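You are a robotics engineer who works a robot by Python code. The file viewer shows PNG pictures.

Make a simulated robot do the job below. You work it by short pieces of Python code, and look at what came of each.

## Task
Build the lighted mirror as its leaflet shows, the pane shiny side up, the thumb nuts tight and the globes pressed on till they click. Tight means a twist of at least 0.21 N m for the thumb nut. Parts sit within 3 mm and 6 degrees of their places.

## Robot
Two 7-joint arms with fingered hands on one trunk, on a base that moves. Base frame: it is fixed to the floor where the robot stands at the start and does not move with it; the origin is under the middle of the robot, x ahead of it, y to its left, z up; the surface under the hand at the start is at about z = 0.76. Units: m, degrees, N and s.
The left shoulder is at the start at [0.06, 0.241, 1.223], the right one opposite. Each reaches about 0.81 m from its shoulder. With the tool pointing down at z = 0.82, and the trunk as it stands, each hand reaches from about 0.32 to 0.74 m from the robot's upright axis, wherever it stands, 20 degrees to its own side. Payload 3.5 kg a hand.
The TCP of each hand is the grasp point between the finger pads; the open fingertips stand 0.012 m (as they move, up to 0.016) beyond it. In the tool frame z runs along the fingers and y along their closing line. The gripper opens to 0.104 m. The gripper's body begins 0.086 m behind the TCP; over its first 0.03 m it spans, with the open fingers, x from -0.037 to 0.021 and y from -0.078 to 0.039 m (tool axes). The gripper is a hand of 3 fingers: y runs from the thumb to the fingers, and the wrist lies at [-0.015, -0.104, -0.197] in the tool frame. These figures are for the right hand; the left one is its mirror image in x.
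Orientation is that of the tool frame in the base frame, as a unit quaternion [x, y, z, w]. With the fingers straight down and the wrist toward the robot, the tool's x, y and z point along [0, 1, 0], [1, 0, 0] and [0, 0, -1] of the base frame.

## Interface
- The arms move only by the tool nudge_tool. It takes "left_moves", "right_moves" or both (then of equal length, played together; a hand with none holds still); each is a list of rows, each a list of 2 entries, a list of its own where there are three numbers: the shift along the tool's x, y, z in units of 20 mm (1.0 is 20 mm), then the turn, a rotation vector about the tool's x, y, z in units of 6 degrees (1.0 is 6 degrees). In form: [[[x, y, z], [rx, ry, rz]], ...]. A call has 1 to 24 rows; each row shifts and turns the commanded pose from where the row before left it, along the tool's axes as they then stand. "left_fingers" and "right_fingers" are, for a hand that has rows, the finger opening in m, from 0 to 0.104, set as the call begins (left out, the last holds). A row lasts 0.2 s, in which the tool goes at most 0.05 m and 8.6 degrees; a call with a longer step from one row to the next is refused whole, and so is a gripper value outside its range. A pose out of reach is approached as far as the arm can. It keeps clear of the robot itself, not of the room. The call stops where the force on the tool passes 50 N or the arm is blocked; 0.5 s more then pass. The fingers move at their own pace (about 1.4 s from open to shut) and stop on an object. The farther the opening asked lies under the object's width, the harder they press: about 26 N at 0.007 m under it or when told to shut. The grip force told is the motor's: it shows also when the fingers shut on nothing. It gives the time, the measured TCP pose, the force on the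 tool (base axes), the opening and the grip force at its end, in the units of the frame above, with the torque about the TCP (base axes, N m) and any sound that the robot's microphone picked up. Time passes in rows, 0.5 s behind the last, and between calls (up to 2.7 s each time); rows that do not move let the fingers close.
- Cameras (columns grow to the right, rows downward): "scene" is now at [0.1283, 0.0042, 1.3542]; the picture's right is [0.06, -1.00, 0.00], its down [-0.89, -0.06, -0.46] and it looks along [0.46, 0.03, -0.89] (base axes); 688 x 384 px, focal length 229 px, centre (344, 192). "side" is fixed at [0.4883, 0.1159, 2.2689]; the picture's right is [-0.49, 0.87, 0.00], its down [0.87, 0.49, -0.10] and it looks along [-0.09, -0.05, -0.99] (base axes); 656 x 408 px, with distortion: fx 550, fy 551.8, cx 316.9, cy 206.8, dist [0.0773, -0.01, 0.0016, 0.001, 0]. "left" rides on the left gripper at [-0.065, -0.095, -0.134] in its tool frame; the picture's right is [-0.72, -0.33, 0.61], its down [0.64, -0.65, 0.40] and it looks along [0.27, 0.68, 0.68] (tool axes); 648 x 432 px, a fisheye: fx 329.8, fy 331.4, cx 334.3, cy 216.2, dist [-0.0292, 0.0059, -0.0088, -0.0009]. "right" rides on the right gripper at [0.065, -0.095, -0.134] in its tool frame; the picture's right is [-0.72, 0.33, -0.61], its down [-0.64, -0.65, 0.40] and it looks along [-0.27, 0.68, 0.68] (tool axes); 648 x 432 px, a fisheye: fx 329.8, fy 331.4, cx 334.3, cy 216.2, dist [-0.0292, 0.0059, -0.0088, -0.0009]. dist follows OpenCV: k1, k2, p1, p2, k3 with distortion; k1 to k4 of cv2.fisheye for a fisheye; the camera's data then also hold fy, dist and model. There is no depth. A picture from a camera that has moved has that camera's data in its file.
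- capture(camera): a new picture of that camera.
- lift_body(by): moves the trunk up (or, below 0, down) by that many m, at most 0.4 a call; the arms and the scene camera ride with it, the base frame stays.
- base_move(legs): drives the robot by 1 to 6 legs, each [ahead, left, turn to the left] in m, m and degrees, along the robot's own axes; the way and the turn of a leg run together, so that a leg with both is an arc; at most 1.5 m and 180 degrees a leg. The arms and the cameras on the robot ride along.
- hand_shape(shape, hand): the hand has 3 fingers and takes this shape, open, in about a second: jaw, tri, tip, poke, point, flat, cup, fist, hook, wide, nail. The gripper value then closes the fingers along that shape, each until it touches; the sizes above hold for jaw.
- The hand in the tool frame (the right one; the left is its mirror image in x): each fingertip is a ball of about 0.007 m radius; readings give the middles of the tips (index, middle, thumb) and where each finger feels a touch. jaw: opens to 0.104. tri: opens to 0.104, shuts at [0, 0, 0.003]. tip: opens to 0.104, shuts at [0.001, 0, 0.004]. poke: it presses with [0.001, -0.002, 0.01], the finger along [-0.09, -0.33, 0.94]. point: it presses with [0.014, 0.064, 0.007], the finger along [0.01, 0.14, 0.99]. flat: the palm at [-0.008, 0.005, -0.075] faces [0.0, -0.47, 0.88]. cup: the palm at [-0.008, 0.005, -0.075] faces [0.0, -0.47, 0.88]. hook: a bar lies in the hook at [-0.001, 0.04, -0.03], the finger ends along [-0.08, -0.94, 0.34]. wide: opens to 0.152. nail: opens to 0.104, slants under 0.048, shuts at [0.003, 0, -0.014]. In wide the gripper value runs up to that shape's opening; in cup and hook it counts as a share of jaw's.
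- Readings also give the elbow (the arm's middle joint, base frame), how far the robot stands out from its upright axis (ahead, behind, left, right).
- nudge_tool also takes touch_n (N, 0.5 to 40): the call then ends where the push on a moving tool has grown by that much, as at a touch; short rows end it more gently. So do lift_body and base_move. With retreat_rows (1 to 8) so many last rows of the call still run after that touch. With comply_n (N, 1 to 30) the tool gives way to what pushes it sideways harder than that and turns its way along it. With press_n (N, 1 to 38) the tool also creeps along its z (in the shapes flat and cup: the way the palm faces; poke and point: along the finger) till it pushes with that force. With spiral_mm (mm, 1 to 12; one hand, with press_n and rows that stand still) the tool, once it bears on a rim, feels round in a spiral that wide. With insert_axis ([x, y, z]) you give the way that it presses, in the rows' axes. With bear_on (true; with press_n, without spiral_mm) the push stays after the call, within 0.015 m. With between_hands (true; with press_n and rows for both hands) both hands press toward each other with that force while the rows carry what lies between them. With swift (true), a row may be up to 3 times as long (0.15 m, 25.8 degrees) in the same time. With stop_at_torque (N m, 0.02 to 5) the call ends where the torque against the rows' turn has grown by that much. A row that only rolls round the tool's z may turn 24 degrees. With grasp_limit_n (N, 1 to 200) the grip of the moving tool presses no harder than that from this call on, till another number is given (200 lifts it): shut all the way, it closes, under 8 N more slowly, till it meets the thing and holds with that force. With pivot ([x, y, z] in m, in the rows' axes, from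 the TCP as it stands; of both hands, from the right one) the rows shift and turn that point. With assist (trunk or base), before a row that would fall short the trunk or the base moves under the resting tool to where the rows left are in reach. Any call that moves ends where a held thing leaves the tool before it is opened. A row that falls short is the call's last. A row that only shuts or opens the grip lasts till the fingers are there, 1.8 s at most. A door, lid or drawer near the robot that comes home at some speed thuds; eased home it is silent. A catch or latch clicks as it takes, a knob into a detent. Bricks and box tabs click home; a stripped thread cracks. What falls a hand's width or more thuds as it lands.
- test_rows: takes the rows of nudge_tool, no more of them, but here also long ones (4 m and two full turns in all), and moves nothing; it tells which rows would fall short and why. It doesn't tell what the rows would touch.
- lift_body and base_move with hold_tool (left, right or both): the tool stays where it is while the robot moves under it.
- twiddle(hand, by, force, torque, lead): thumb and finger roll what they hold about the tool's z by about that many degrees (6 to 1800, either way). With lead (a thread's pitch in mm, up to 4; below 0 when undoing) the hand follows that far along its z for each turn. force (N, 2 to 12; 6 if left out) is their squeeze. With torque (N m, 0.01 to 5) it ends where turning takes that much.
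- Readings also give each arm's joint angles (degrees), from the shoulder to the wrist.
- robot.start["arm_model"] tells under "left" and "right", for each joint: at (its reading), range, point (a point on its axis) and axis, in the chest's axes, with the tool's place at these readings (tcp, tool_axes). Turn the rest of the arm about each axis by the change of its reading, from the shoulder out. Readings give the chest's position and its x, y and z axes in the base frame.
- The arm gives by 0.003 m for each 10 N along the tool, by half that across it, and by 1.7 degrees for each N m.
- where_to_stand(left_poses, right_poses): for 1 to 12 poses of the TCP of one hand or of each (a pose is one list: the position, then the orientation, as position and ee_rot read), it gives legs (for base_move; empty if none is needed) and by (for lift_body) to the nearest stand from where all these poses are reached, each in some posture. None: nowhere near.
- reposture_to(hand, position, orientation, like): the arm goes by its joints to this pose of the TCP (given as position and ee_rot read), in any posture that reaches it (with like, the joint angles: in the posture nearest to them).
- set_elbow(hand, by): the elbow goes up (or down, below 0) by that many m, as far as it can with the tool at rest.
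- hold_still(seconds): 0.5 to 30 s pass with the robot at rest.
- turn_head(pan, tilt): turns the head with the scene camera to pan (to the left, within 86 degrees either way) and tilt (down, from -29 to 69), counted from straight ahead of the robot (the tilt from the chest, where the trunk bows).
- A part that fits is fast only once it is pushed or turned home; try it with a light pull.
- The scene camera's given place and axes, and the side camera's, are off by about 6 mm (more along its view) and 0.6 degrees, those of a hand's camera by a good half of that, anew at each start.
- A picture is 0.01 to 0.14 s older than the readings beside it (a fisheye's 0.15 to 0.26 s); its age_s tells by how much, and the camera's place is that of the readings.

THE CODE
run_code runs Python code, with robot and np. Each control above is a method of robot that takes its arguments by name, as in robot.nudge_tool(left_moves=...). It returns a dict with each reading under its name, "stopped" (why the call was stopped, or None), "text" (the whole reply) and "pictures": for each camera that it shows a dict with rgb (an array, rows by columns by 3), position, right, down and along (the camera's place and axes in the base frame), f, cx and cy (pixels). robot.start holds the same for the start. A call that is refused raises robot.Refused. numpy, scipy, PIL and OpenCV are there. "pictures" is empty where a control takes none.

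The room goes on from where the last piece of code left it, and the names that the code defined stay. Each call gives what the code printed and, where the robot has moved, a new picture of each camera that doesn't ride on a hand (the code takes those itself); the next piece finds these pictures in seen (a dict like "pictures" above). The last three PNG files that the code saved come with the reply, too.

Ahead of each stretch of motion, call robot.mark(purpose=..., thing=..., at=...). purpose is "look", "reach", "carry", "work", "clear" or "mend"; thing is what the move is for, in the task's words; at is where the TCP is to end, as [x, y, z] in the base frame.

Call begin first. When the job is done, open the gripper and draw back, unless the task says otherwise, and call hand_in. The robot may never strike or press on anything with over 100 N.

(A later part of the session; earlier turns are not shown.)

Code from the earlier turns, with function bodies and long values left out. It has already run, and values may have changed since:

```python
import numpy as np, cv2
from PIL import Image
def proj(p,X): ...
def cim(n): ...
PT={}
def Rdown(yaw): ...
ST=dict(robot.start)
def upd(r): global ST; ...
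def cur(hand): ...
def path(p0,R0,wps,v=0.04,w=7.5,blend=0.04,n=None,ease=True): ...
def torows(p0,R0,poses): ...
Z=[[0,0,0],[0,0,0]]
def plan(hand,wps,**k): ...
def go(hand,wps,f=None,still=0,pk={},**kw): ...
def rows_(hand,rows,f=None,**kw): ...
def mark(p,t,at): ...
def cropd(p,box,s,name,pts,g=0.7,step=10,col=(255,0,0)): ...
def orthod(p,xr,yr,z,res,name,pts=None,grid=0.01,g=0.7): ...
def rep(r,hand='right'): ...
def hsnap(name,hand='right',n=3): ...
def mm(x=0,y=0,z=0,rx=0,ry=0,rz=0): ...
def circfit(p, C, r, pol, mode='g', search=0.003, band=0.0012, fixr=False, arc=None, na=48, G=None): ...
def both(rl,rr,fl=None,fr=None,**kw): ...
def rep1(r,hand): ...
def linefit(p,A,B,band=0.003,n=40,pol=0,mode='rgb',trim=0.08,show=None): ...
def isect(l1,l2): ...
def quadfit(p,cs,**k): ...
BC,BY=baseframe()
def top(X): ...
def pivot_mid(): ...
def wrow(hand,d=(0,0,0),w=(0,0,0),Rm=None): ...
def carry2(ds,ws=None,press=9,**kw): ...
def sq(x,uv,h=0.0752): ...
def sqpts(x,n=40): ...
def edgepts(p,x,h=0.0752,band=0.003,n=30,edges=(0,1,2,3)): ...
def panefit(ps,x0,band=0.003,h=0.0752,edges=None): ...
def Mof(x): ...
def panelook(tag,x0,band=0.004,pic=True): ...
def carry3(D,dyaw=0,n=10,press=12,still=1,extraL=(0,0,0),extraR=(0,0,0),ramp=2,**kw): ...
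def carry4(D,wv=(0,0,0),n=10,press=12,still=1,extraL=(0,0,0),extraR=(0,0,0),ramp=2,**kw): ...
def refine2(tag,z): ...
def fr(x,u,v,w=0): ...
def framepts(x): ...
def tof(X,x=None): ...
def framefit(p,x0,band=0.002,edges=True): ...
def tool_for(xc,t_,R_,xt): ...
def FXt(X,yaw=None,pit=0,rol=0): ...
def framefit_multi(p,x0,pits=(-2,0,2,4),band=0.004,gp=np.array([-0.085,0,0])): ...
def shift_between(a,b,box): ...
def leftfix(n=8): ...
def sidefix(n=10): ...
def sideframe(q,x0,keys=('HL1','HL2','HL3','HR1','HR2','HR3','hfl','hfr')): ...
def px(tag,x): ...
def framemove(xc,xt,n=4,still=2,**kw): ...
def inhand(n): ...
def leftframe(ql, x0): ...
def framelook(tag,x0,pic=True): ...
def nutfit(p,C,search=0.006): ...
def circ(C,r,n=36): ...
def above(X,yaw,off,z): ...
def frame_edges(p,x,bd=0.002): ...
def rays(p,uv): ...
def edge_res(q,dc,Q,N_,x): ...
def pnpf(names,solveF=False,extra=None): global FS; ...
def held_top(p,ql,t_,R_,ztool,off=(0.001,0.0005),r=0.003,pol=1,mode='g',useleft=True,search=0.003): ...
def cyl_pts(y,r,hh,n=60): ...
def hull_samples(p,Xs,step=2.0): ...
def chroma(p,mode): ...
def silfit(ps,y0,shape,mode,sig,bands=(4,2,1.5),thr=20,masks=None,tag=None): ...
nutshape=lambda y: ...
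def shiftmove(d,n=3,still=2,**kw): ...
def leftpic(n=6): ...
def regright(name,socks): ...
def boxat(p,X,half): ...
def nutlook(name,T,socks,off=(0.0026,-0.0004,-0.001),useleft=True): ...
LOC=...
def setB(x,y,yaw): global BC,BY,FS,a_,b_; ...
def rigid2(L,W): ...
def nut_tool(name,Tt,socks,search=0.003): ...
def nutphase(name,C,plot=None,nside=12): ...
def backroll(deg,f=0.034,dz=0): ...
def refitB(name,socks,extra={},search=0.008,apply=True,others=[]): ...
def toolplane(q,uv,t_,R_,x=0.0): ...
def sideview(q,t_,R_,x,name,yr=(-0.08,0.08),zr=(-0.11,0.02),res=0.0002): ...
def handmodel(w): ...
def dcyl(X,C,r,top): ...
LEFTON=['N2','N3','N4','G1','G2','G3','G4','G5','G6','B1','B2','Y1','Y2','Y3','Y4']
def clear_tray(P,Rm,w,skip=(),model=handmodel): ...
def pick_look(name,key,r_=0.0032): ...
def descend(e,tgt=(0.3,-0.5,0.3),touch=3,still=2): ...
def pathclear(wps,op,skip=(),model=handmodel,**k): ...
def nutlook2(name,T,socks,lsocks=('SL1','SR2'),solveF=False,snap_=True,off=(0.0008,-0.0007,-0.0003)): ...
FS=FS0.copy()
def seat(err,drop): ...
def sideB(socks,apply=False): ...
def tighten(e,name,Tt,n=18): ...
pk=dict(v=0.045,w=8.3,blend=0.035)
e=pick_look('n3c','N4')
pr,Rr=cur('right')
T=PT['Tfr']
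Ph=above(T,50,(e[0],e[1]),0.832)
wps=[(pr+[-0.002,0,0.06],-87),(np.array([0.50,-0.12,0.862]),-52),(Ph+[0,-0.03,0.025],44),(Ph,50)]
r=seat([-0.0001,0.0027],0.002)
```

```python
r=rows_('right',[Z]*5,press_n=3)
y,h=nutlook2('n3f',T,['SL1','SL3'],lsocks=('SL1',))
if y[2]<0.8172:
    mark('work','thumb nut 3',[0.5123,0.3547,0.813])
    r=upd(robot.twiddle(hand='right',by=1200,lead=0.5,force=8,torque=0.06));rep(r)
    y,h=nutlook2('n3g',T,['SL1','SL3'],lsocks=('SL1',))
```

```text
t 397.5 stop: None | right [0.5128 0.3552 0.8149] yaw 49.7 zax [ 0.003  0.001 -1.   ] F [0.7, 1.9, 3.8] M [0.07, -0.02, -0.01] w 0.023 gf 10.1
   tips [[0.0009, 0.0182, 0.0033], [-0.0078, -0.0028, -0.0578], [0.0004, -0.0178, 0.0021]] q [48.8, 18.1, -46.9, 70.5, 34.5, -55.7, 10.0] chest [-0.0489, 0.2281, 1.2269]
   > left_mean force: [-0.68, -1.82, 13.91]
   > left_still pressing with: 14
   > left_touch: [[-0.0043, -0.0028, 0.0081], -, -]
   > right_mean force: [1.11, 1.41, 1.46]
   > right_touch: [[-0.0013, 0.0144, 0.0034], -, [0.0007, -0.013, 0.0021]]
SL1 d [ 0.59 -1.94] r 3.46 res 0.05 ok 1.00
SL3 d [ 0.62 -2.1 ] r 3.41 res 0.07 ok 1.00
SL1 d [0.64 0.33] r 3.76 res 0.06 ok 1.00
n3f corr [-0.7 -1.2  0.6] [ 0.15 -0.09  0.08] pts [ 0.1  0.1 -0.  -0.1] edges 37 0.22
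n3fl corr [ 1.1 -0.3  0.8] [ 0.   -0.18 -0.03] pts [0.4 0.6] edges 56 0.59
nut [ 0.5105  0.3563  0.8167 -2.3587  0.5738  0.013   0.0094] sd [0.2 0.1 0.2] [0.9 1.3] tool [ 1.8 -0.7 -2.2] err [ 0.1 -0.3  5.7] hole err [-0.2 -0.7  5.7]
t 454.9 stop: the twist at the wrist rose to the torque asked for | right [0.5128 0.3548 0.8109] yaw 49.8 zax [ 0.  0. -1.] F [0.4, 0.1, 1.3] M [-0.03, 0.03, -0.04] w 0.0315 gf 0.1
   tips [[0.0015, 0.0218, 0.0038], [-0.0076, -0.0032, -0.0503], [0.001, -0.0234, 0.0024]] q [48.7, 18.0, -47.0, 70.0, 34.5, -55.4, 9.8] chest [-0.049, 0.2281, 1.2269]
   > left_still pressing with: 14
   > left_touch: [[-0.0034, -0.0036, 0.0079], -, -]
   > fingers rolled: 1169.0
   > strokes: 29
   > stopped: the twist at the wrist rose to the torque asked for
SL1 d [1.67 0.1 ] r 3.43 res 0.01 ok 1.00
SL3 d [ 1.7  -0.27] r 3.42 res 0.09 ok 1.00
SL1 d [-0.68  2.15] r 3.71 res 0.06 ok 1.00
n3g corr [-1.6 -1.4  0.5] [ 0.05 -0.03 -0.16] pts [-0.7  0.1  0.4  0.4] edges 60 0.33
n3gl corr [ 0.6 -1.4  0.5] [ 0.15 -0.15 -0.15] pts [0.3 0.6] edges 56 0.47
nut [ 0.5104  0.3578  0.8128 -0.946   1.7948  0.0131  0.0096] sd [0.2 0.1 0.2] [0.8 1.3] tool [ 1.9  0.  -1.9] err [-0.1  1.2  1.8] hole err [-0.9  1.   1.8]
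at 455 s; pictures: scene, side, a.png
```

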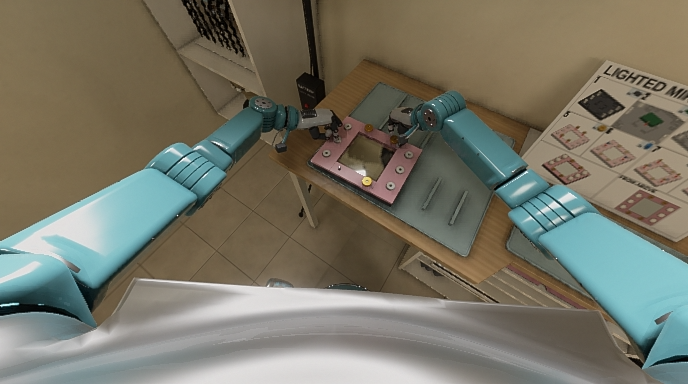

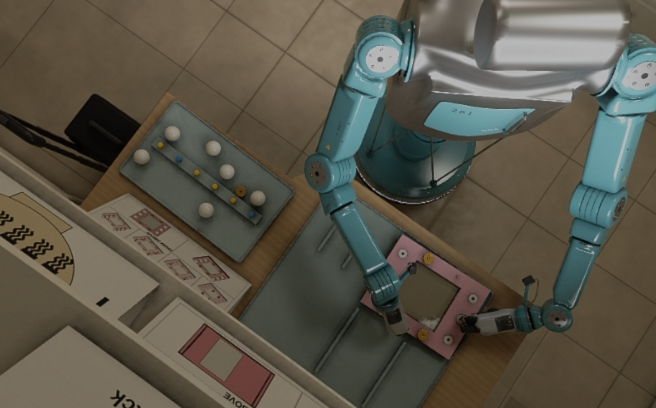

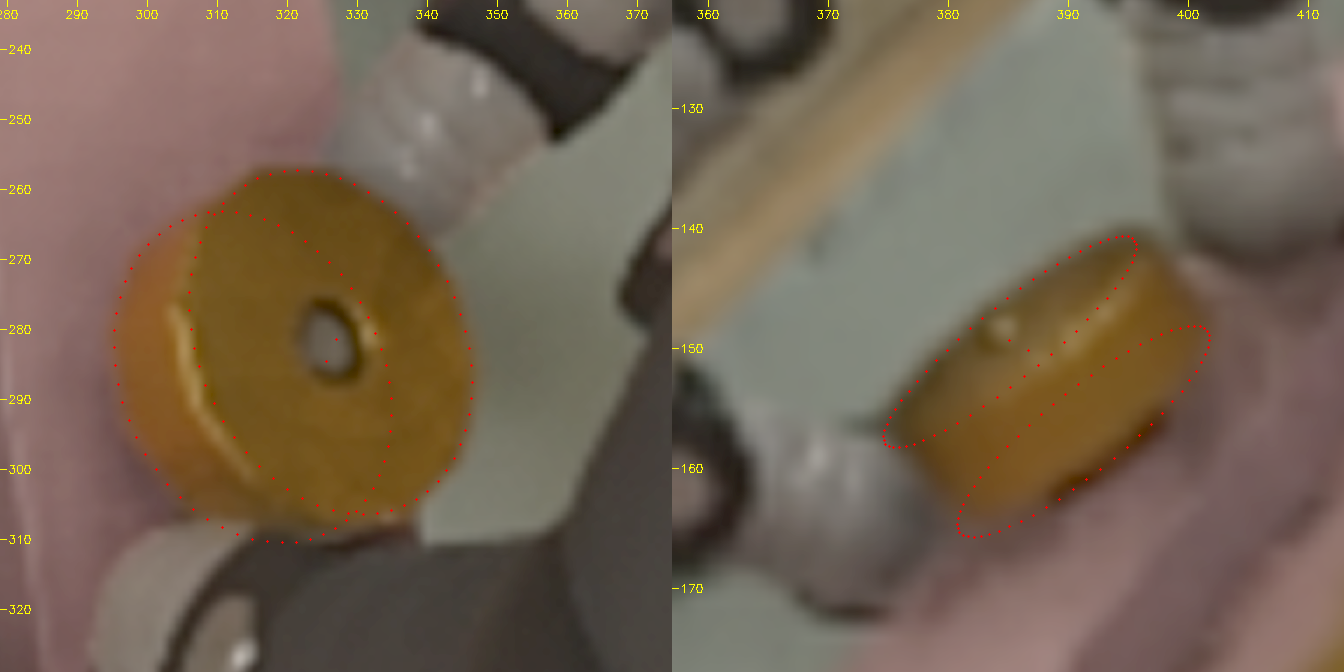

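```python
Tt=T.copy();Tt[2]=0.8125
e=nut_tool('n3h',Tt,['SL1','SL3'])
r=tighten(e,'n3i',Tt,n=20)
```

```text
SL1 d [1.66 0.11] r 3.43 res 0.02 ok 1.00
SL3 d [ 1.7  -0.27] r 3.41 res 0.12 ok 1.00
n3h corr [-1.6 -1.4  0.5] [ 0.06 -0.04 -0.16] pts [-0.8  0.1  0.4  0.4] edges 59 0.31
nut [0.51   0.3577 0.8125] r 3.08 in tool [ 2.1 -0.3 -1.6]
shift [ 1.9  0.1 -2.1]
t 456.4 stop: None | right [0.5125 0.3541 0.8128] yaw 49.7 zax [ 0.004 -0.001 -1.   ] F [3.9, -3.4, -0.1] M [0.03, -0.04, -0.09] w 0.0194 gf 26.1
   tips [[-0.0001, 0.0182, 0.0041], [-0.0092, -0.0046, -0.0555], [-0.0012, -0.0156, 0.0019]] q [48.8, 18.1, -46.9, 70.2, 34.3, -55.7, 10.0] chest [-0.0486, 0.2277, 1.2269]
   > left_mean force: [-2.99, -0.41, 14.51]
   > left_still pressing with: 14
   > left_touch: [[-0.0051, -0.0036, 0.0086], -, -]
   > right_mean force: [2.19, -0.87, -0.19]
   > right_touch: [[0.0022, 0.0152, 0.0037], -, [0.0011, -0.0105, 0.0023]]
F tool [-5.2 -0.1  0.1]
n3i0 {8: (np.float64(0.054), np.float64(2.9)), 10: (np.float64(0.169), np.float64(-8.4)), 12: (np.float64(0.113), np.float64(14.8)), 14: (np.float64(0.078), np.float64(10.8)), 16: (np.float64(0.048), np.float64(-9.5))} 140
[322.4627674  282.32503303]
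n3i {8: (np.float64(0.128), np.float64(5.4)), 10: (np.float64(0.212), np.float64(-8.4)), 12: (np.float64(0.209), np.float64(13.9)), 14: (np.float64(0.082), np.float64(10.0)), 16: (np.float64(0.072), np.float64(10.3))} 142
[322.30992184 282.24403465]
at 456 s; pictures: scene, side, a.png
```

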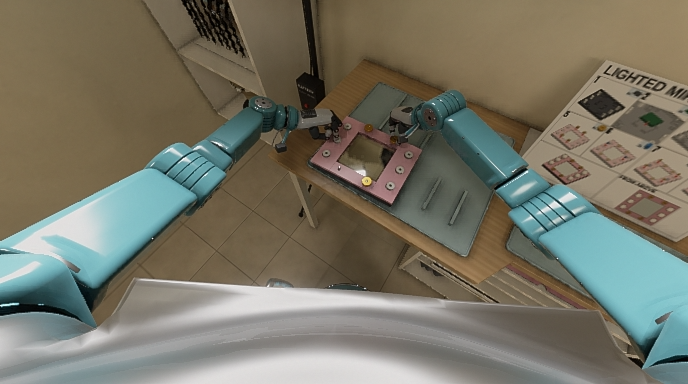

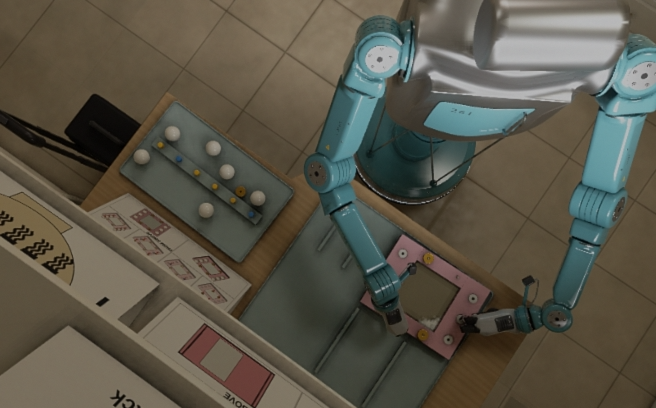

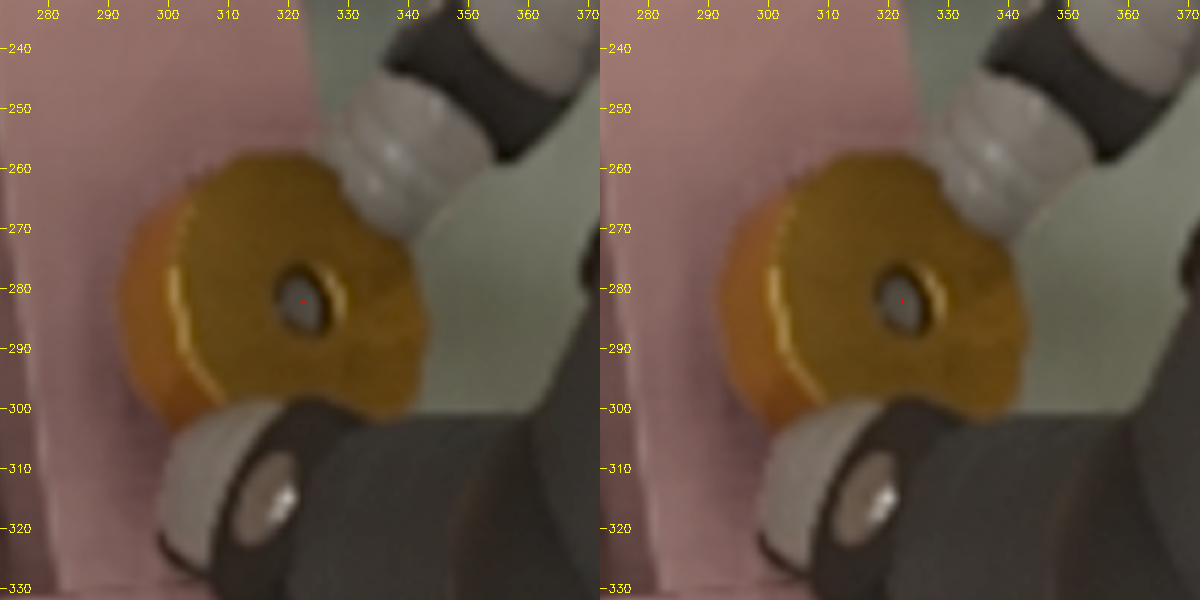

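```python
r=rows_('right',[Z,mm(1.0,0.2,0,0,0,0),mm(0.8,0.2,0,0,0,0),Z,Z],f=0.031)
e=nut_tool('n3j',Tt,['SL1','SL3']);print(proj(cim('n3j'),Tt))
```

```text
t 458.9 stop: None | right [0.5099 0.3578 0.8138] yaw 49.7 zax [ 0.006 -0.002 -1.   ] F [0.4, 0.6, 0.0] M [0.05, 0.0, 0.0] w 0.0317 gf 0.2
   tips [[-0.0006, 0.0228, 0.0042], [-0.0097, -0.0043, -0.0467], [-0.0001, -0.0242, 0.0033]] q [48.7, 17.7, -47.1, 70.6, 33.6, -56.0, 10.7] chest [-0.0491, 0.2281, 1.2269]
   > left_mean force: [-3.38, -0.2, 14.44]
   > left_still pressing with: 14
   > left_touch: [[-0.0044, -0.0039, 0.009], -, -]
   > right_mean force: [0.05, 0.07, -0.54]
SL1 d [ 1.31 -0.07] r 3.47 res 0.05 ok 1.00
SL3 d [ 0.89 -0.3 ] r 3.36 res 0.10 ok 1.00
n3j corr [-0.9 -1.2  0.1] [ 0.   -0.01 -0.15] pts [-0.8  0.1  0.4  0.5] edges 62 0.31
nut [0.5099 0.3577 0.8125] r 3.08 in tool [-1.3 -1.4  0.8]
[328.6333953 290.3916072]
at 459 s; pictures: scene, side
```

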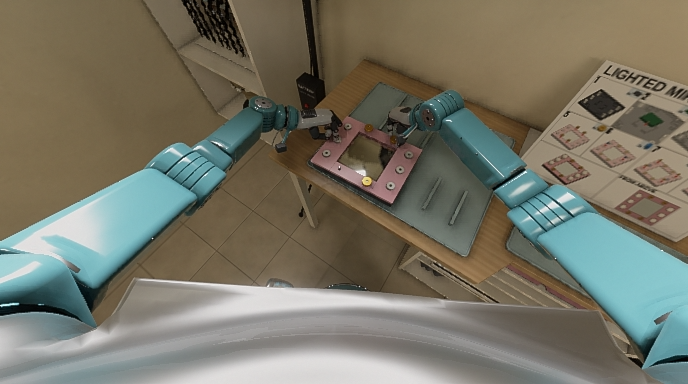

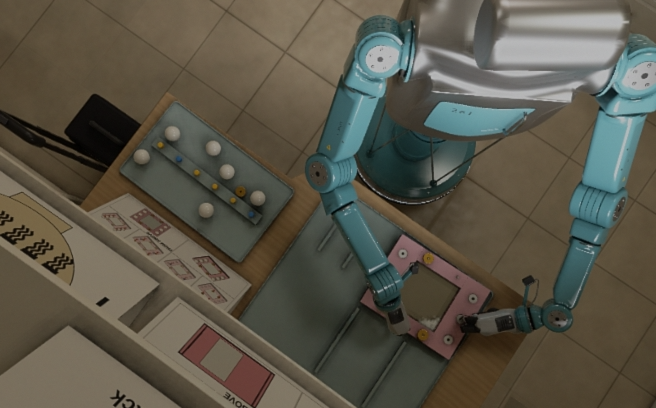

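```python
def tighten(e,name,Tt,n=18):
    d=(e-np.array([0.0001,-0.0004,0.0005]))*1e3;print('shift',np.round(d,1))
    if np.abs(d).max()>0.6: r=rows_('right',[mm(*d,0,0,0)])
    r=rows_('right',[Z,Z,Z],f=0.0,grasp_limit_n=200)
    Ft=cur('right')[1].T@np.array(r['right_force']);print('F tool',np.round(Ft,1))
    p=hsnap(name+'0',n=5);C=nutphase(name+'0',Tt);print(proj(p,C));A=cropd(p,boxat(p,C,50),6,None,proj(p,[C]))
    if abs(Ft[0])<3.3:
        r=rows_('right',[mm(0,0,0,0,0,2.5)]*n,stop_at_torque=0.29)
        print('F tool',np.round(cur('right')[1].T@np.array(r['right_force']),1))
    p=hsnap(name,n=5);C=nutphase(name,Tt);print(proj(p,C));B=cropd(p,boxat(p,C,50),6,None,proj(p,[C]));Image.fromarray(np.concatenate([A,B],1)).save('a.png')
    return r
r=tighten(e,'n3k',Tt,n=22)
```

```text
shift [-1.4 -1.   0.3]
t 459.6 stop: None | right [0.5093 0.3561 0.8133] yaw 49.7 zax [ 0.006 -0.002 -1.   ] F [0.2, -0.2, -0.6] M [0.03, 0.0, -0.02] w 0.0317 gf 0.0
   tips [[-0.0006, 0.0228, 0.0042], [-0.0097, -0.0043, -0.0467], [-0.0001, -0.0242, 0.0033]] q [48.5, 18.0, -47.0, 71.0, 33.7, -56.0, 10.6] chest [-0.0491, 0.2282, 1.2269]
   > left_still pressing with: 14
   > left_touch: [[-0.0042, -0.003, 0.0077], -, -]
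t 461.3 stop: None | right [0.5101 0.3569 0.8128] yaw 50.1 zax [ 0.002 -0.001 -1.   ] F [1.8, 3.1, -0.1] M [0.08, -0.04, 0.11] w 0.0197 gf 25.5
   tips [[-0.0006, 0.0181, 0.0032], [-0.009, -0.0041, -0.0553], [-0.0005, -0.0169, 0.002]] q [48.7, 18.0, -47.0, 70.6, 34.6, -55.8, 9.8] chest [-0.0489, 0.2285, 1.2269]
   > left_mean force: [-1.73, -0.77, 14.62]
   > left_still pressing with: 14
   > left_touch: [[-0.004, -0.0041, 0.0082], -, -]
   > right_mean force: [0.65, 1.73, -0.02]
   > right_touch: [[-0.0005, 0.0148, 0.0044], -, [0.0, -0.0129, 0.0014]]
F tool [0.6 3.5 0.1]
n3k0 {8: (np.float64(0.038), np.float64(7.2)), 10: (np.float64(0.189), np.float64(-6.9)), 12: (np.float64(0.22), np.float64(-12.7)), 14: (np.float64(0.167), np.float64(6.7)), 16: (np.float64(0.067), np.float64(3.7))} 129
[326.98945435 286.22408316]
t 465.6 stop: stopped in row 16 (right hand): the held thing left the tool; the commanded pose is now the measured one | right [0.5111 0.3637 0.8189] yaw 15.4 zax [ 0.01  0.01 -1.  ] F [2.2, 6.0, 3.5] M [0.05, 0.0, -0.04] w 0.0095 gf 0.0
   tips [[-0.0001, 0.0138, 0.0039], [-0.0102, -0.0035, -0.0474], [0.0065, 0.0008, 0.0004]] q [45.5, 8.4, -42.9, 71.8, 3.8, -70.9, 49.0] chest [-0.0491, 0.2284, 1.2269]
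   > left_still pressing with: 14
   > left_touch: [[-0.0029, -0.0036, 0.0088], -, -]
   > right_touch: [-, -, [0.0007, -0.0021, 0.0077]]
   > stopped in row 16 (right hand): the held thing left the tool; the commanded pose is now the measured one
F tool [ 5.2  3.8 -3.4]
n3k {8: (np.float64(449.892), np.float64(-3.9)), 10: (np.float64(124.937), np.float64(-8.5)), 12: (np.float64(45.543), np.float64(-11.6)), 14: (np.float64(20.014), np.float64(11.8)), 16: (np.float64(10.09), np.float64(6.9))} 10
[326.9470534  293.52578175]
at 466 s; pictures: scene, side, a.png
```

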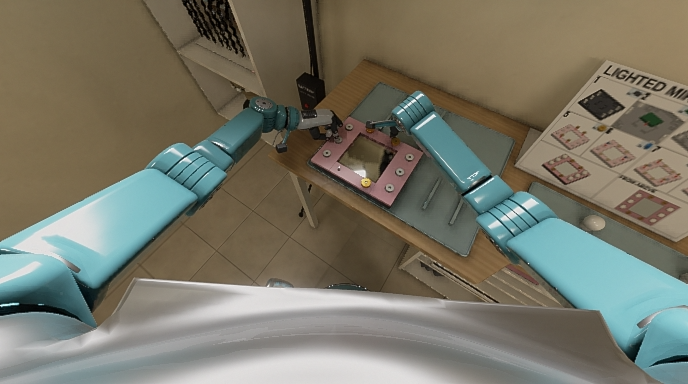

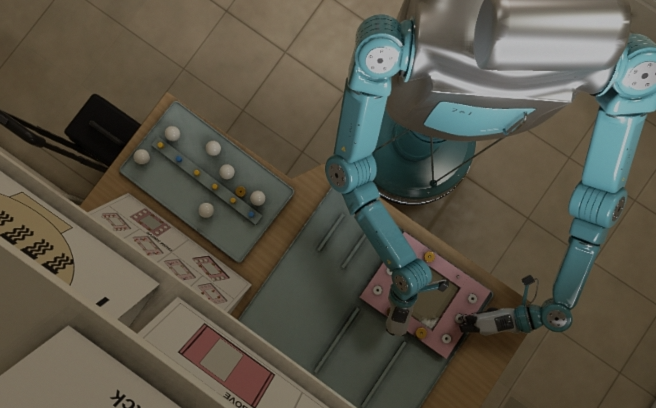

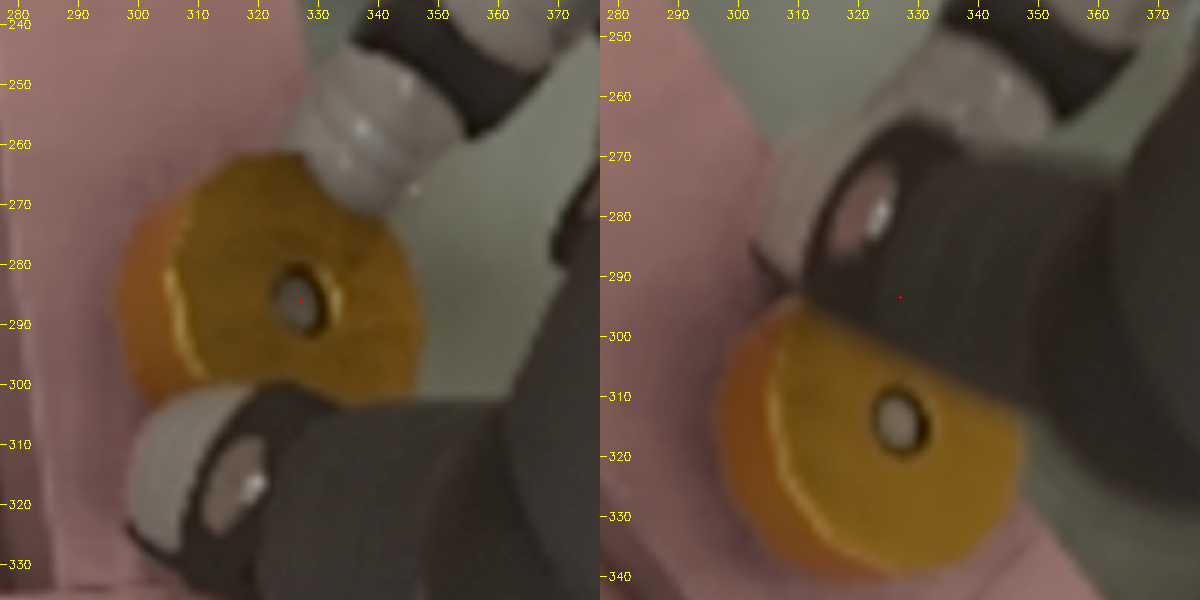

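```python
def sideB(socks,apply=False,search=0.005):
    sp=sidefix(15);W=[];L=[]
    for k in socks:
        o=circfit(sp,PT[k],0.0112,-1,mode='b',search=search,band=0.003)
        if o: W.append(o[0]);L.append(LOC[k]);print(k,np.round((o[0]-PT[k])[:2]*1e3,1),'r %.1f'%(o[1]*1e3),end='; ')
    c,yw,e=rigid2(L,W);print('\nB',np.round(c,4),round(yw,2),'now',np.round(BC[:2],4),BY,e.tolist())
    if apply: setB(c[0],c[1]-0.0005,yw)
    return sp
sp=sideB(['SL1','SL3','SR3'],True,0.014)
orthod(sp,(0.26,0.6),(0.2,0.62),0.8,0.0005,'b.png',framepts(FS),grid=0.05)
p=hsnap('n3l',n=5);cropd(p,(0,0,648,432),2,'a.png',proj(p,framepts(FS)));
q=hsnap('n3ll','left',5);cropd(q,(0,0,648,432),2,'c.png',proj(q,framepts(FS)));
```

```text
SL1 [ 0.4 -1.3] r 12.9; SL3 [-1.2 -4. ] r 13.4; SR3 [-9.4 -3.9] r 12.2; 
B [0.4209 0.4042] -5.34 now [0.4256 0.4064] -3.2 [[0.9, -1.2], [-0.3, 0.8], [-0.6, 0.3]]
at 466 s; pictures: b.png, a.png, c.png
```

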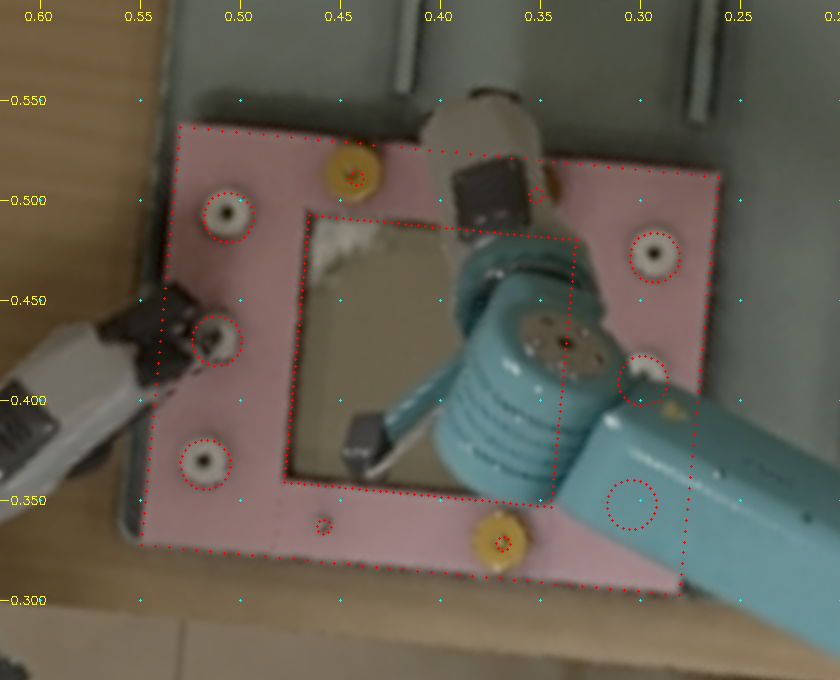

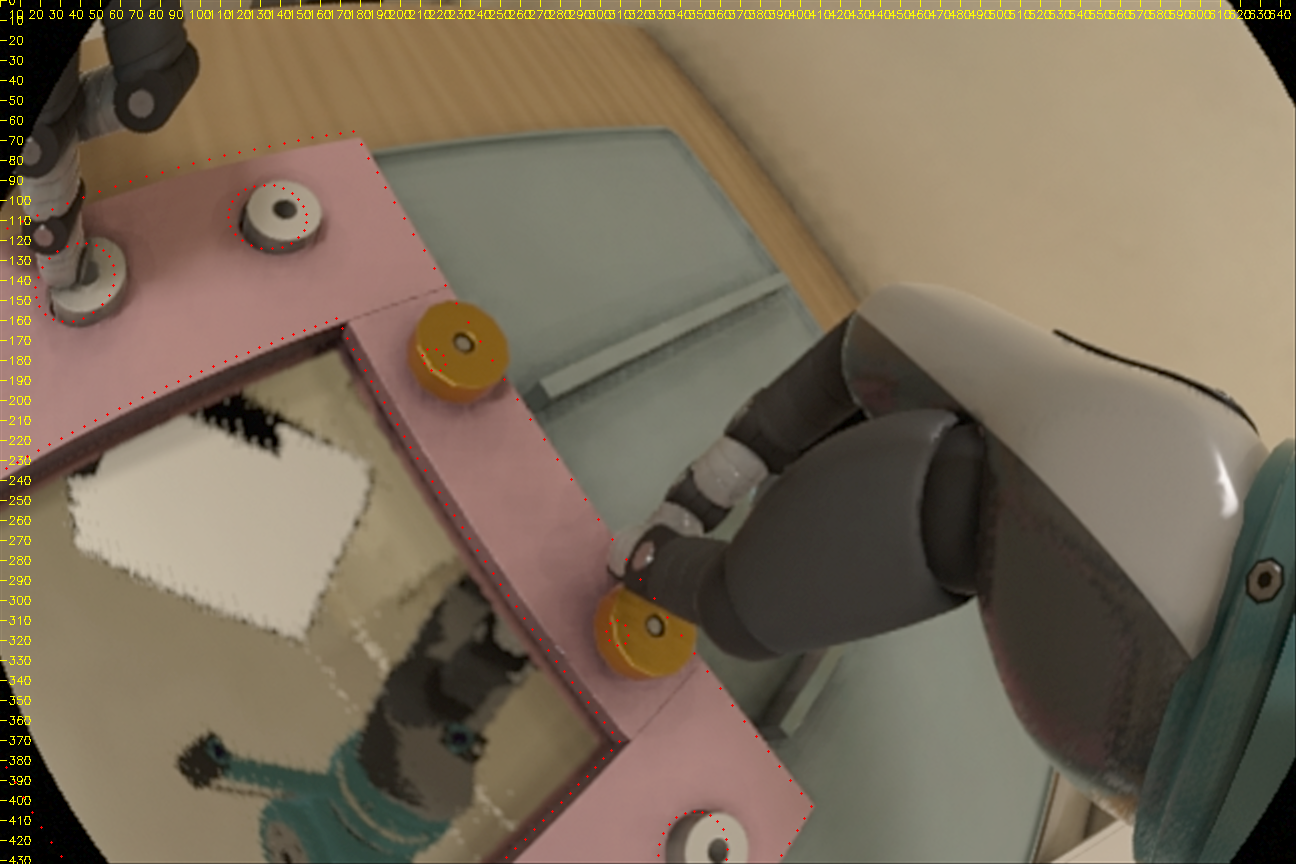

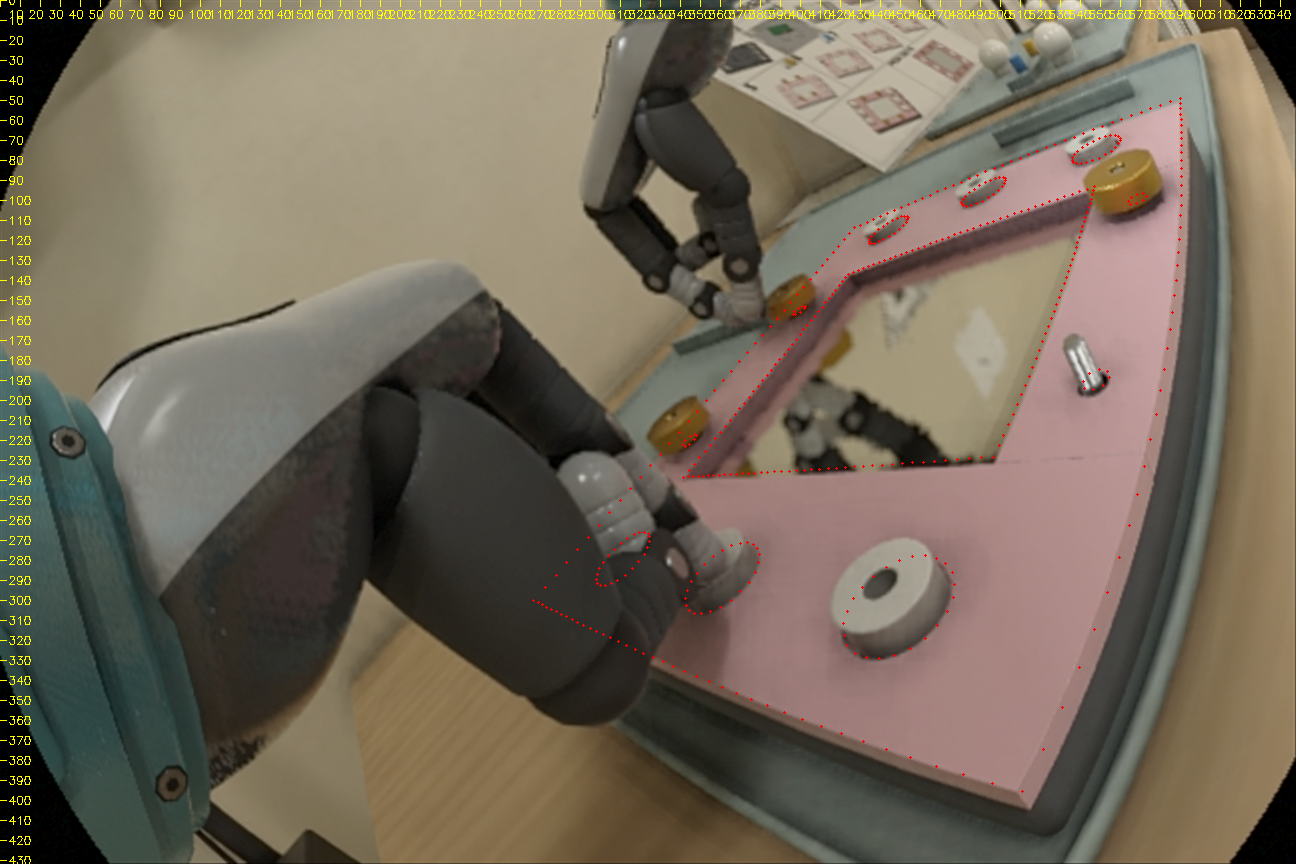

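```python
setB(0.4212,0.4038,-5.3);T=PT['Tfr'];Tt=T.copy();Tt[2]=0.8125
pr,Rr=cur('right');P=np.array([Tt[0]+0.0007,Tt[1]-0.0008,0.8140])
mark('mend','thumb nut 3',P.tolist())
wr=[(pr+[0,0.001,0.004],Rr),(pr+[0,0.001,0.008],Rr)]+path(pr+[0,0.001,0.008],Rr,[(P+[0,0,0.011],48),(P,55)],n=7,blend=0.008)
r=rows_('right',torows(pr,Rr,wr)+[Z]*2,f=0.035)
e=nut_tool('n3m',Tt,['SL1','SL3']);p=cim('n3m');print(proj(p,Tt));nutphase('n3m',Tt);cropd(p,(0,0,648,432),2,'a.png',proj(p,framepts(FS)));
```

```text
t 469.6 stop: None | right [0.5058 0.3456 0.8126] yaw 54.8 zax [ 0.003 -0.003 -1.   ] F [-0.1, -1.0, 2.6] M [0.06, -0.05, -0.05] w 0.0338 gf 0.1
   tips [[0.0003, 0.025, 0.0047], [-0.0087, -0.0037, -0.0483], [-0.0004, -0.0258, 0.0029]] q [47.3, 19.6, -45.3, 72.1, 38.5, -56.0, 2.4] chest [-0.0488, 0.2276, 1.227]
   > left_mean force: [0.5, -3.92, 13.28]
   > left_still pressing with: 14
   > left_touch: [[-0.0033, -0.004, 0.0083], -, -]
   > right_mean force: [0.29, 0.35, 0.43]
SL1 d [1.03 2.21] r 3.45 res 0.06 ok 1.00
SL3 d [2.34 1.43] r 3.25 res 0.11 ok 1.00
n3m corr [-1.8 -2.   1.2] [-0.17 -0.07 -0.25] pts [-0.6  0.4  0.4  0.5] edges 58 0.41
nut [0.5038 0.3519 0.8125] r 3.06 in tool [ 3.8  3.2 -0.7]
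[325.62269303 277.00151766]
n3m {8: (np.float64(0.05), np.float64(8.8)), 10: (np.float64(0.079), np.float64(2.7)), 12: (np.float64(0.183), np.float64(7.3)), 14: (np.float64(0.052), np.float64(-1.8)), 16: (np.float64(0.068), np.float64(-6.1))} 166
at 470 s; pictures: scene, side, a.png
```

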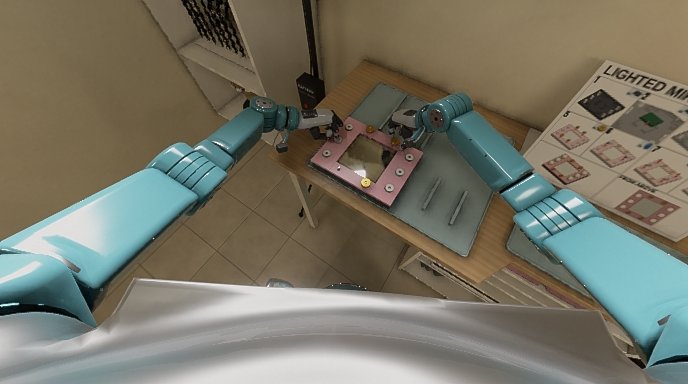

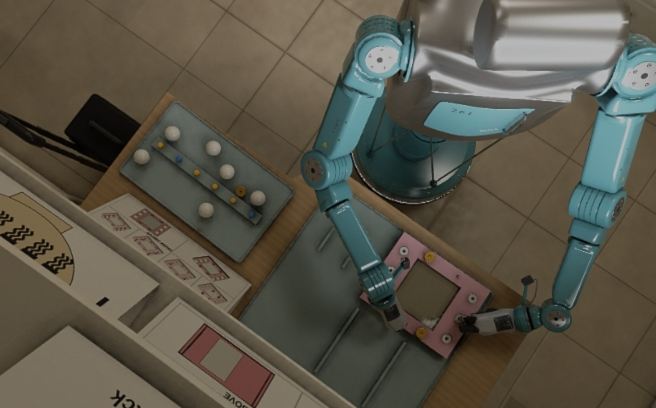

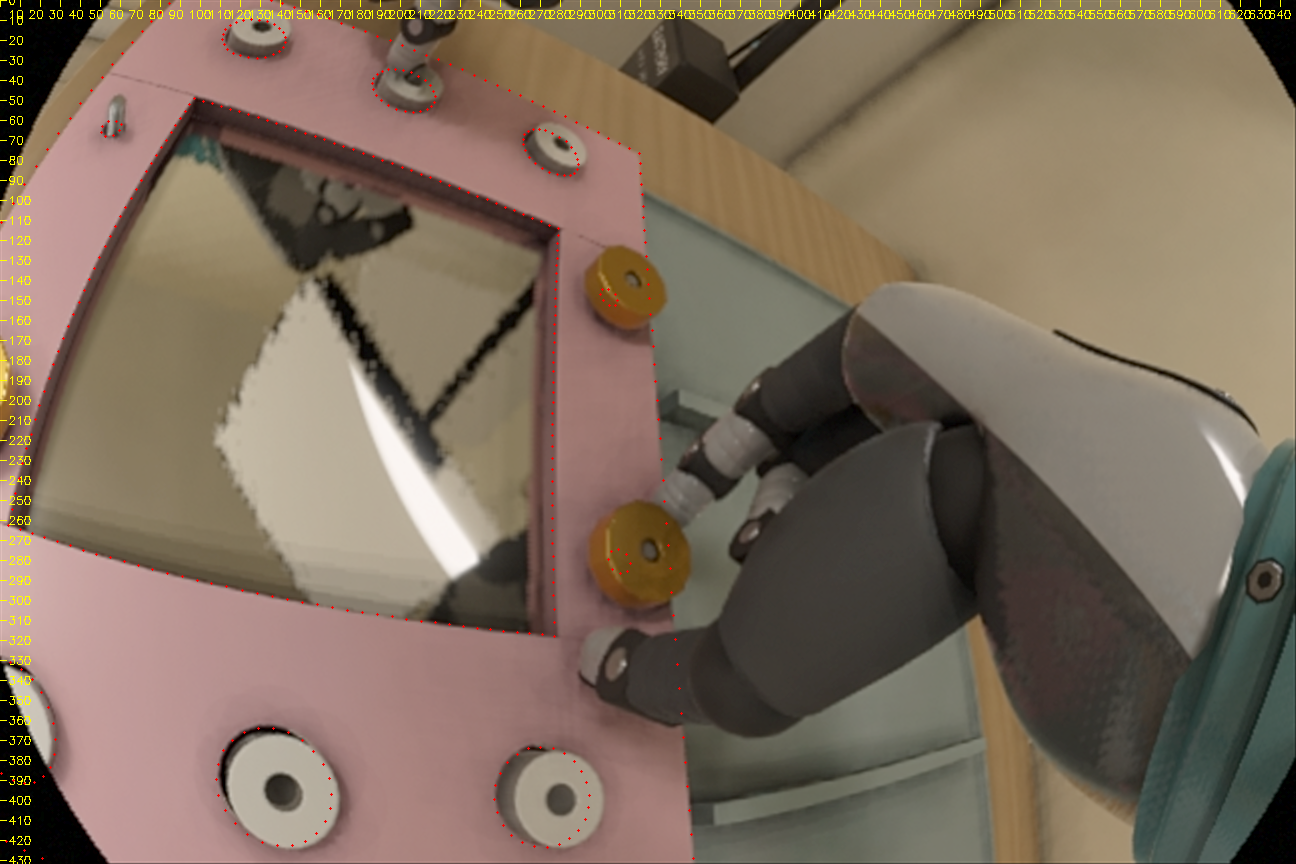

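```python
e=nut_tool('n3n',Tt,['SL1','SL3','SR2','SR3'])
d=(e-np.array([0.0001,-0.0004,-0.0001]))*1e3;print(d)
r=rows_('right',[mm(d[0]*.4,d[1]*.4,d[2],0,0,0),mm(d[0]*.5,d[1]*.5,0,0,0,0),Z,Z])
e=nut_tool('n3o',Tt,['SL1','SL3','SR2','SR3']);print(proj(cim('n3o'),Tt))
```

```text
SL1 d [1.03 2.21] r 3.44 res 0.05 ok 1.00
SL3 d [2.33 1.43] r 3.24 res 0.08 ok 1.00
SR2 d [ 1.09 -0.93] r 3.85 res 0.01 ok 1.00
SR3 d [ 1.34 -1.01] r 3.81 res 0.06 ok 1.00
n3n corr [-1.2 -1.5  0.5] [-0.21 -0.16 -0.21] pts [-0.3  0.5  0.2  0.1  0.1  0.2  0.   0.2] edges 59 0.82
nut [0.504  0.3511 0.8125] r 3.07 in tool [ 3.6  3.5 -0.3]
[ 3.47562964  3.91229036 -0.17318519]
t 470.6 stop: None | right [0.5047 0.3497 0.8115] yaw 54.8 zax [-0.006 -0.006 -1.   ] F [-0.1, 1.1, -0.8] M [0.0, 0.03, -0.01] w 0.0369 gf 0.1
   tips [[0.0009, 0.025, 0.0045], [-0.0095, -0.0035, -0.0472], [-0.0004, -0.0258, 0.0029]] q [47.7, 18.7, -45.5, 71.2, 38.3, -56.2, 2.6] chest [-0.0487, 0.2278, 1.2269]
   > left_mean force: [1.0, -3.55, 13.29]
   > left_still pressing with: 14
   > left_touch: [[-0.002, -0.0044, 0.007], -, -]
   > right_mean force: [0.66, -0.81, 1.78]
SL1 d [ 1.39 -0.54] r 3.39 res 0.06 ok 1.00
SL3 d [ 0.98 -0.49] r 3.32 res 0.12 ok 1.00
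SR2 d [ 1.48 -0.37] r 3.82 res 0.01 ok 1.00
SR3 d [ 1.12 -0.18] r 3.79 res 0.01 ok 1.00
n3o corr [-0.5 -1.6 -1. ] [-0.24 -0.14 -0.02] pts [-0.3  0.4  0.3  0.2  0.1  0.1  0.   0.3] edges 60 1.06
nut [0.5041 0.3512 0.8125] r 3.10 in tool [-0.1  0.7 -0.4]
[328.5317155  283.80609555]
at 471 s; pictures: scene, side
```

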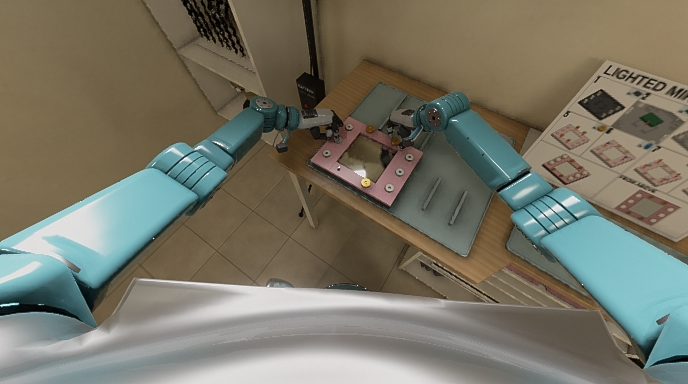

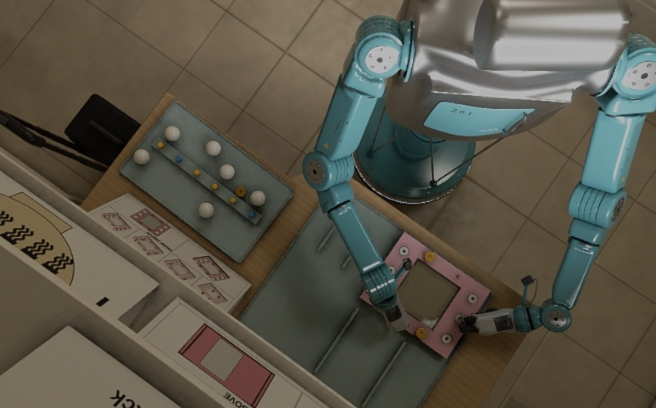

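```python
def twist(name,Tt,n=10,first=None,total=0.27):
    if first is not None: r=rows_('right',[first,Z,Z,Z],f=0.0,grasp_limit_n=200)
    r=ST;Ft=cur('right')[1].T@np.array(r['right_force']);M0=r['right_moment'][2];print('F tool',np.round(Ft,1),'M0',M0)
    p=hsnap(name+'0',n=5);C=nutphase(name+'0',Tt);print(proj(p,C));A=cropd(p,boxat(p,C,50),6,None,proj(p,[C]))
    if abs(Ft[0])<3.3:
        r=rows_('right',[mm(0,0,0,0,0,2.2)]*n,stop_at_torque=float(max(0.04,total-M0)))
        print('F tool',np.round(cur('right')[1].T@np.array(r['right_force']),1))
    p=hsnap(name,n=5);C=nutphase(name,Tt);print(proj(p,C));B=cropd(p,boxat(p,C,50),6,None,proj(p,[C]));Image.fromarray(np.concatenate([A,B],1)).save('a.png')
    return r
mark('work','thumb nut 3',cur('right')[0].tolist())
r=twist('n3p',Tt,n=10,first=mm(0,0.6,-0.2,0,0,0))
```

```text
t 472.5 stop: None | right [0.5044 0.35   0.8112] yaw 54.8 zax [-0.006 -0.005 -1.   ] F [-0.1, 0.7, 1.4] M [0.02, -0.02, 0.01] w 0.0183 gf 26.1
   tips [[-0.0009, 0.0158, 0.0028], [-0.0081, -0.0024, -0.0526], [-0.0002, -0.0121, 0.002]] q [47.7, 18.7, -45.5, 71.2, 38.4, -56.2, 2.5] chest [-0.0487, 0.2279, 1.2269]
   > left_mean force: [1.44, -3.86, 12.87]
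   > left_still pressing with: 14
   > left_touch: [[-0.0037, -0.0046, 0.0076], -, -]
   > right_mean force: [0.92, -0.3, 1.29]
   > right_touch: [[0.0001, 0.0148, 0.003], -, [-0.0006, -0.0109, 0.002]]
F tool [ 0.5  0.5 -1.4] M0 0.01
n3p0 {8: (np.float64(0.179), np.float64(6.7)), 10: (np.float64(0.091), np.float64(-12.3)), 12: (np.float64(0.139), np.float64(7.1)), 14: (np.float64(0.101), np.float64(0.5)), 16: (np.float64(0.121), np.float64(3.1))} 93
[329.73109779 284.35208225]
t 476.6 stop: stopped in row 10 (right hand): the torque grew by the amount asked; the commanded pose is now the measured one | right [0.5049 0.3506 0.8112] yaw 33.9 zax [-0.005 -0.004 -1.   ] F [0.2, -1.1, -0.1] M [0.05, -0.01, 0.33] w 0.0183 gf 26.2
   tips [[0.0027, 0.0149, 0.0036], [-0.0092, -0.0014, -0.0581], [-0.0019, -0.015, 0.0022]] q [44.8, 15.2, -44.3, 75.1, 18.4, -63.1, 29.8] chest [-0.0488, 0.2277, 1.2271]
   > left_still pressing with: 14
   > left_touch: [[-0.0034, -0.0048, 0.008], -, -]
   > right_touch: [[0.0019, 0.014, 0.0026], -, [-0.0013, -0.0118, 0.0022]]
   > stopped in row 10 (right hand): the torque grew by the amount asked; the commanded pose is now the measured one
F tool [-1.  -0.4  0.1]
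n3p {8: (np.float64(0.138), np.float64(9.5)), 10: (np.float64(0.175), np.float64(10.0)), 12: (np.float64(0.148), np.float64(4.1)), 14: (np.float64(0.122), np.float64(-0.1)), 16: (np.float64(0.086), np.float64(-7.2))} 105
[328.47848696 285.07596336]
at 477 s; pictures: scene, side, a.png
```

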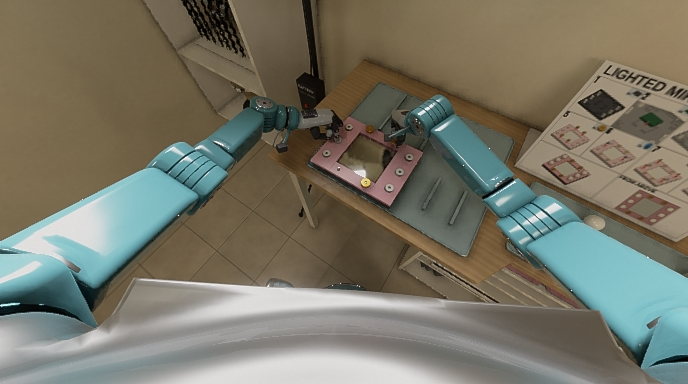

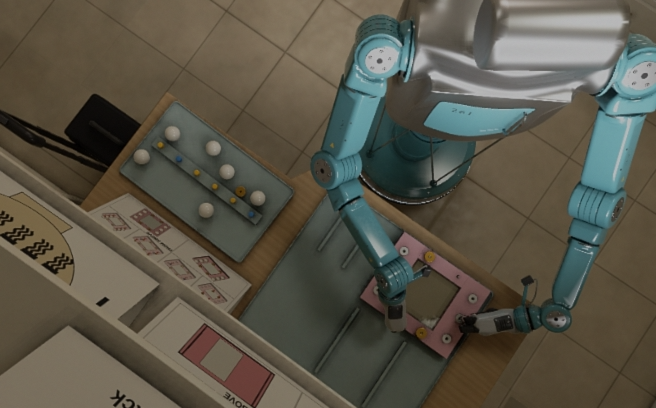

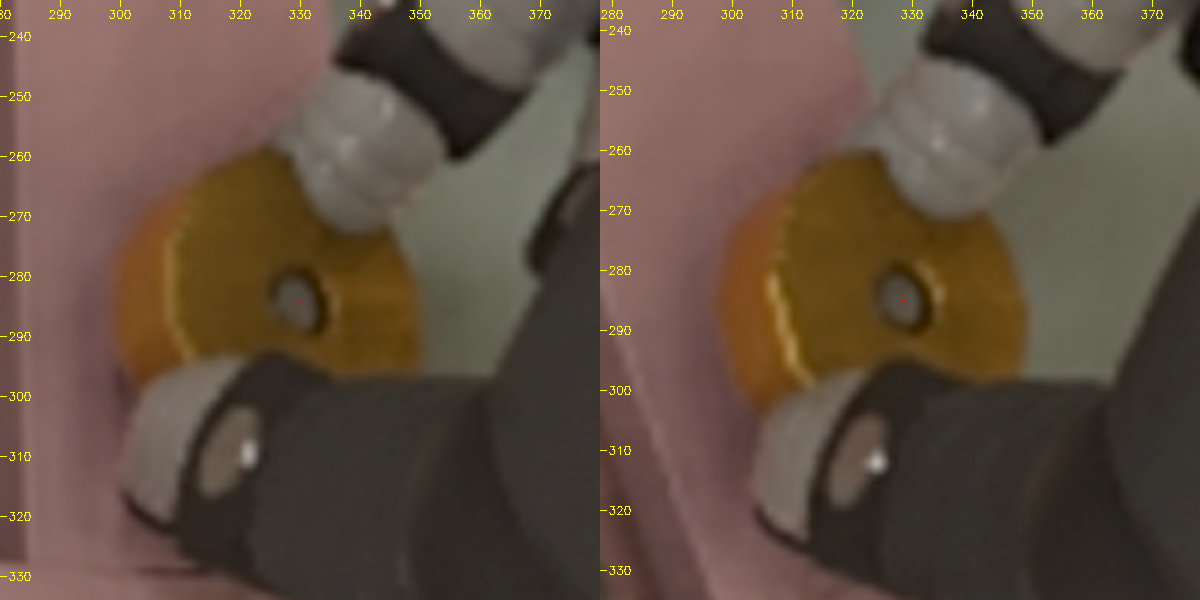

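```python
pr,Rr=cur('right');P2=PT['N2'].copy();P2[2]=0.806
for yw in (58,60,62,64):
    P=PT['N2'].copy();P[2]=0.779;print(yw,clear_tray(P,Rdown(yw),0.031,['N2']))
wps=[(pr+[0,0,0.04],35),(np.array([0.46,0.15,0.865]),42),(np.array([P2[0]+0.002,P2[1]+0.008,0.862]),60),(P2,61)]
pk=dict(v=0.045,w=8.3,blend=0.03)
print(pathclear(wps,0.031,**pk));rows=[mm(0,0,-0.5,0,0,0)]+plan('right',wps,**pk)+[Z]*2;print(len(rows))
print(robot.test_rows(right_moves=rows)['text'])
```

```text
58 [(0.3, 'rack', 'ix'), (1.9, 'G3', 'th'), (3.7, 'G1', 'ix')]
60 [(1.1, 'rack', 'ix'), (1.7, 'G3', 'th'), (2.7, 'G1', 'ix')]
62 [(1.5, 'G3', 'th'), (1.6, 'G1', 'ix'), (1.9, 'rack', 'ix')]
64 [(0.6, 'G1', 'ix'), (1.5, 'G3', 'th'), (2.7, 'rack', 'ix')]
((9.9, 'G1', 'ix'), [0.425, -0.157, 0.806])
19
every row is in reach
right fingertips at the last pose, as now bent (base frame): [[0.425, -0.141, 0.806], [0.427, -0.161, 0.867], [0.415, -0.168, 0.807]]
at 477 s; pictures: scene, side
```

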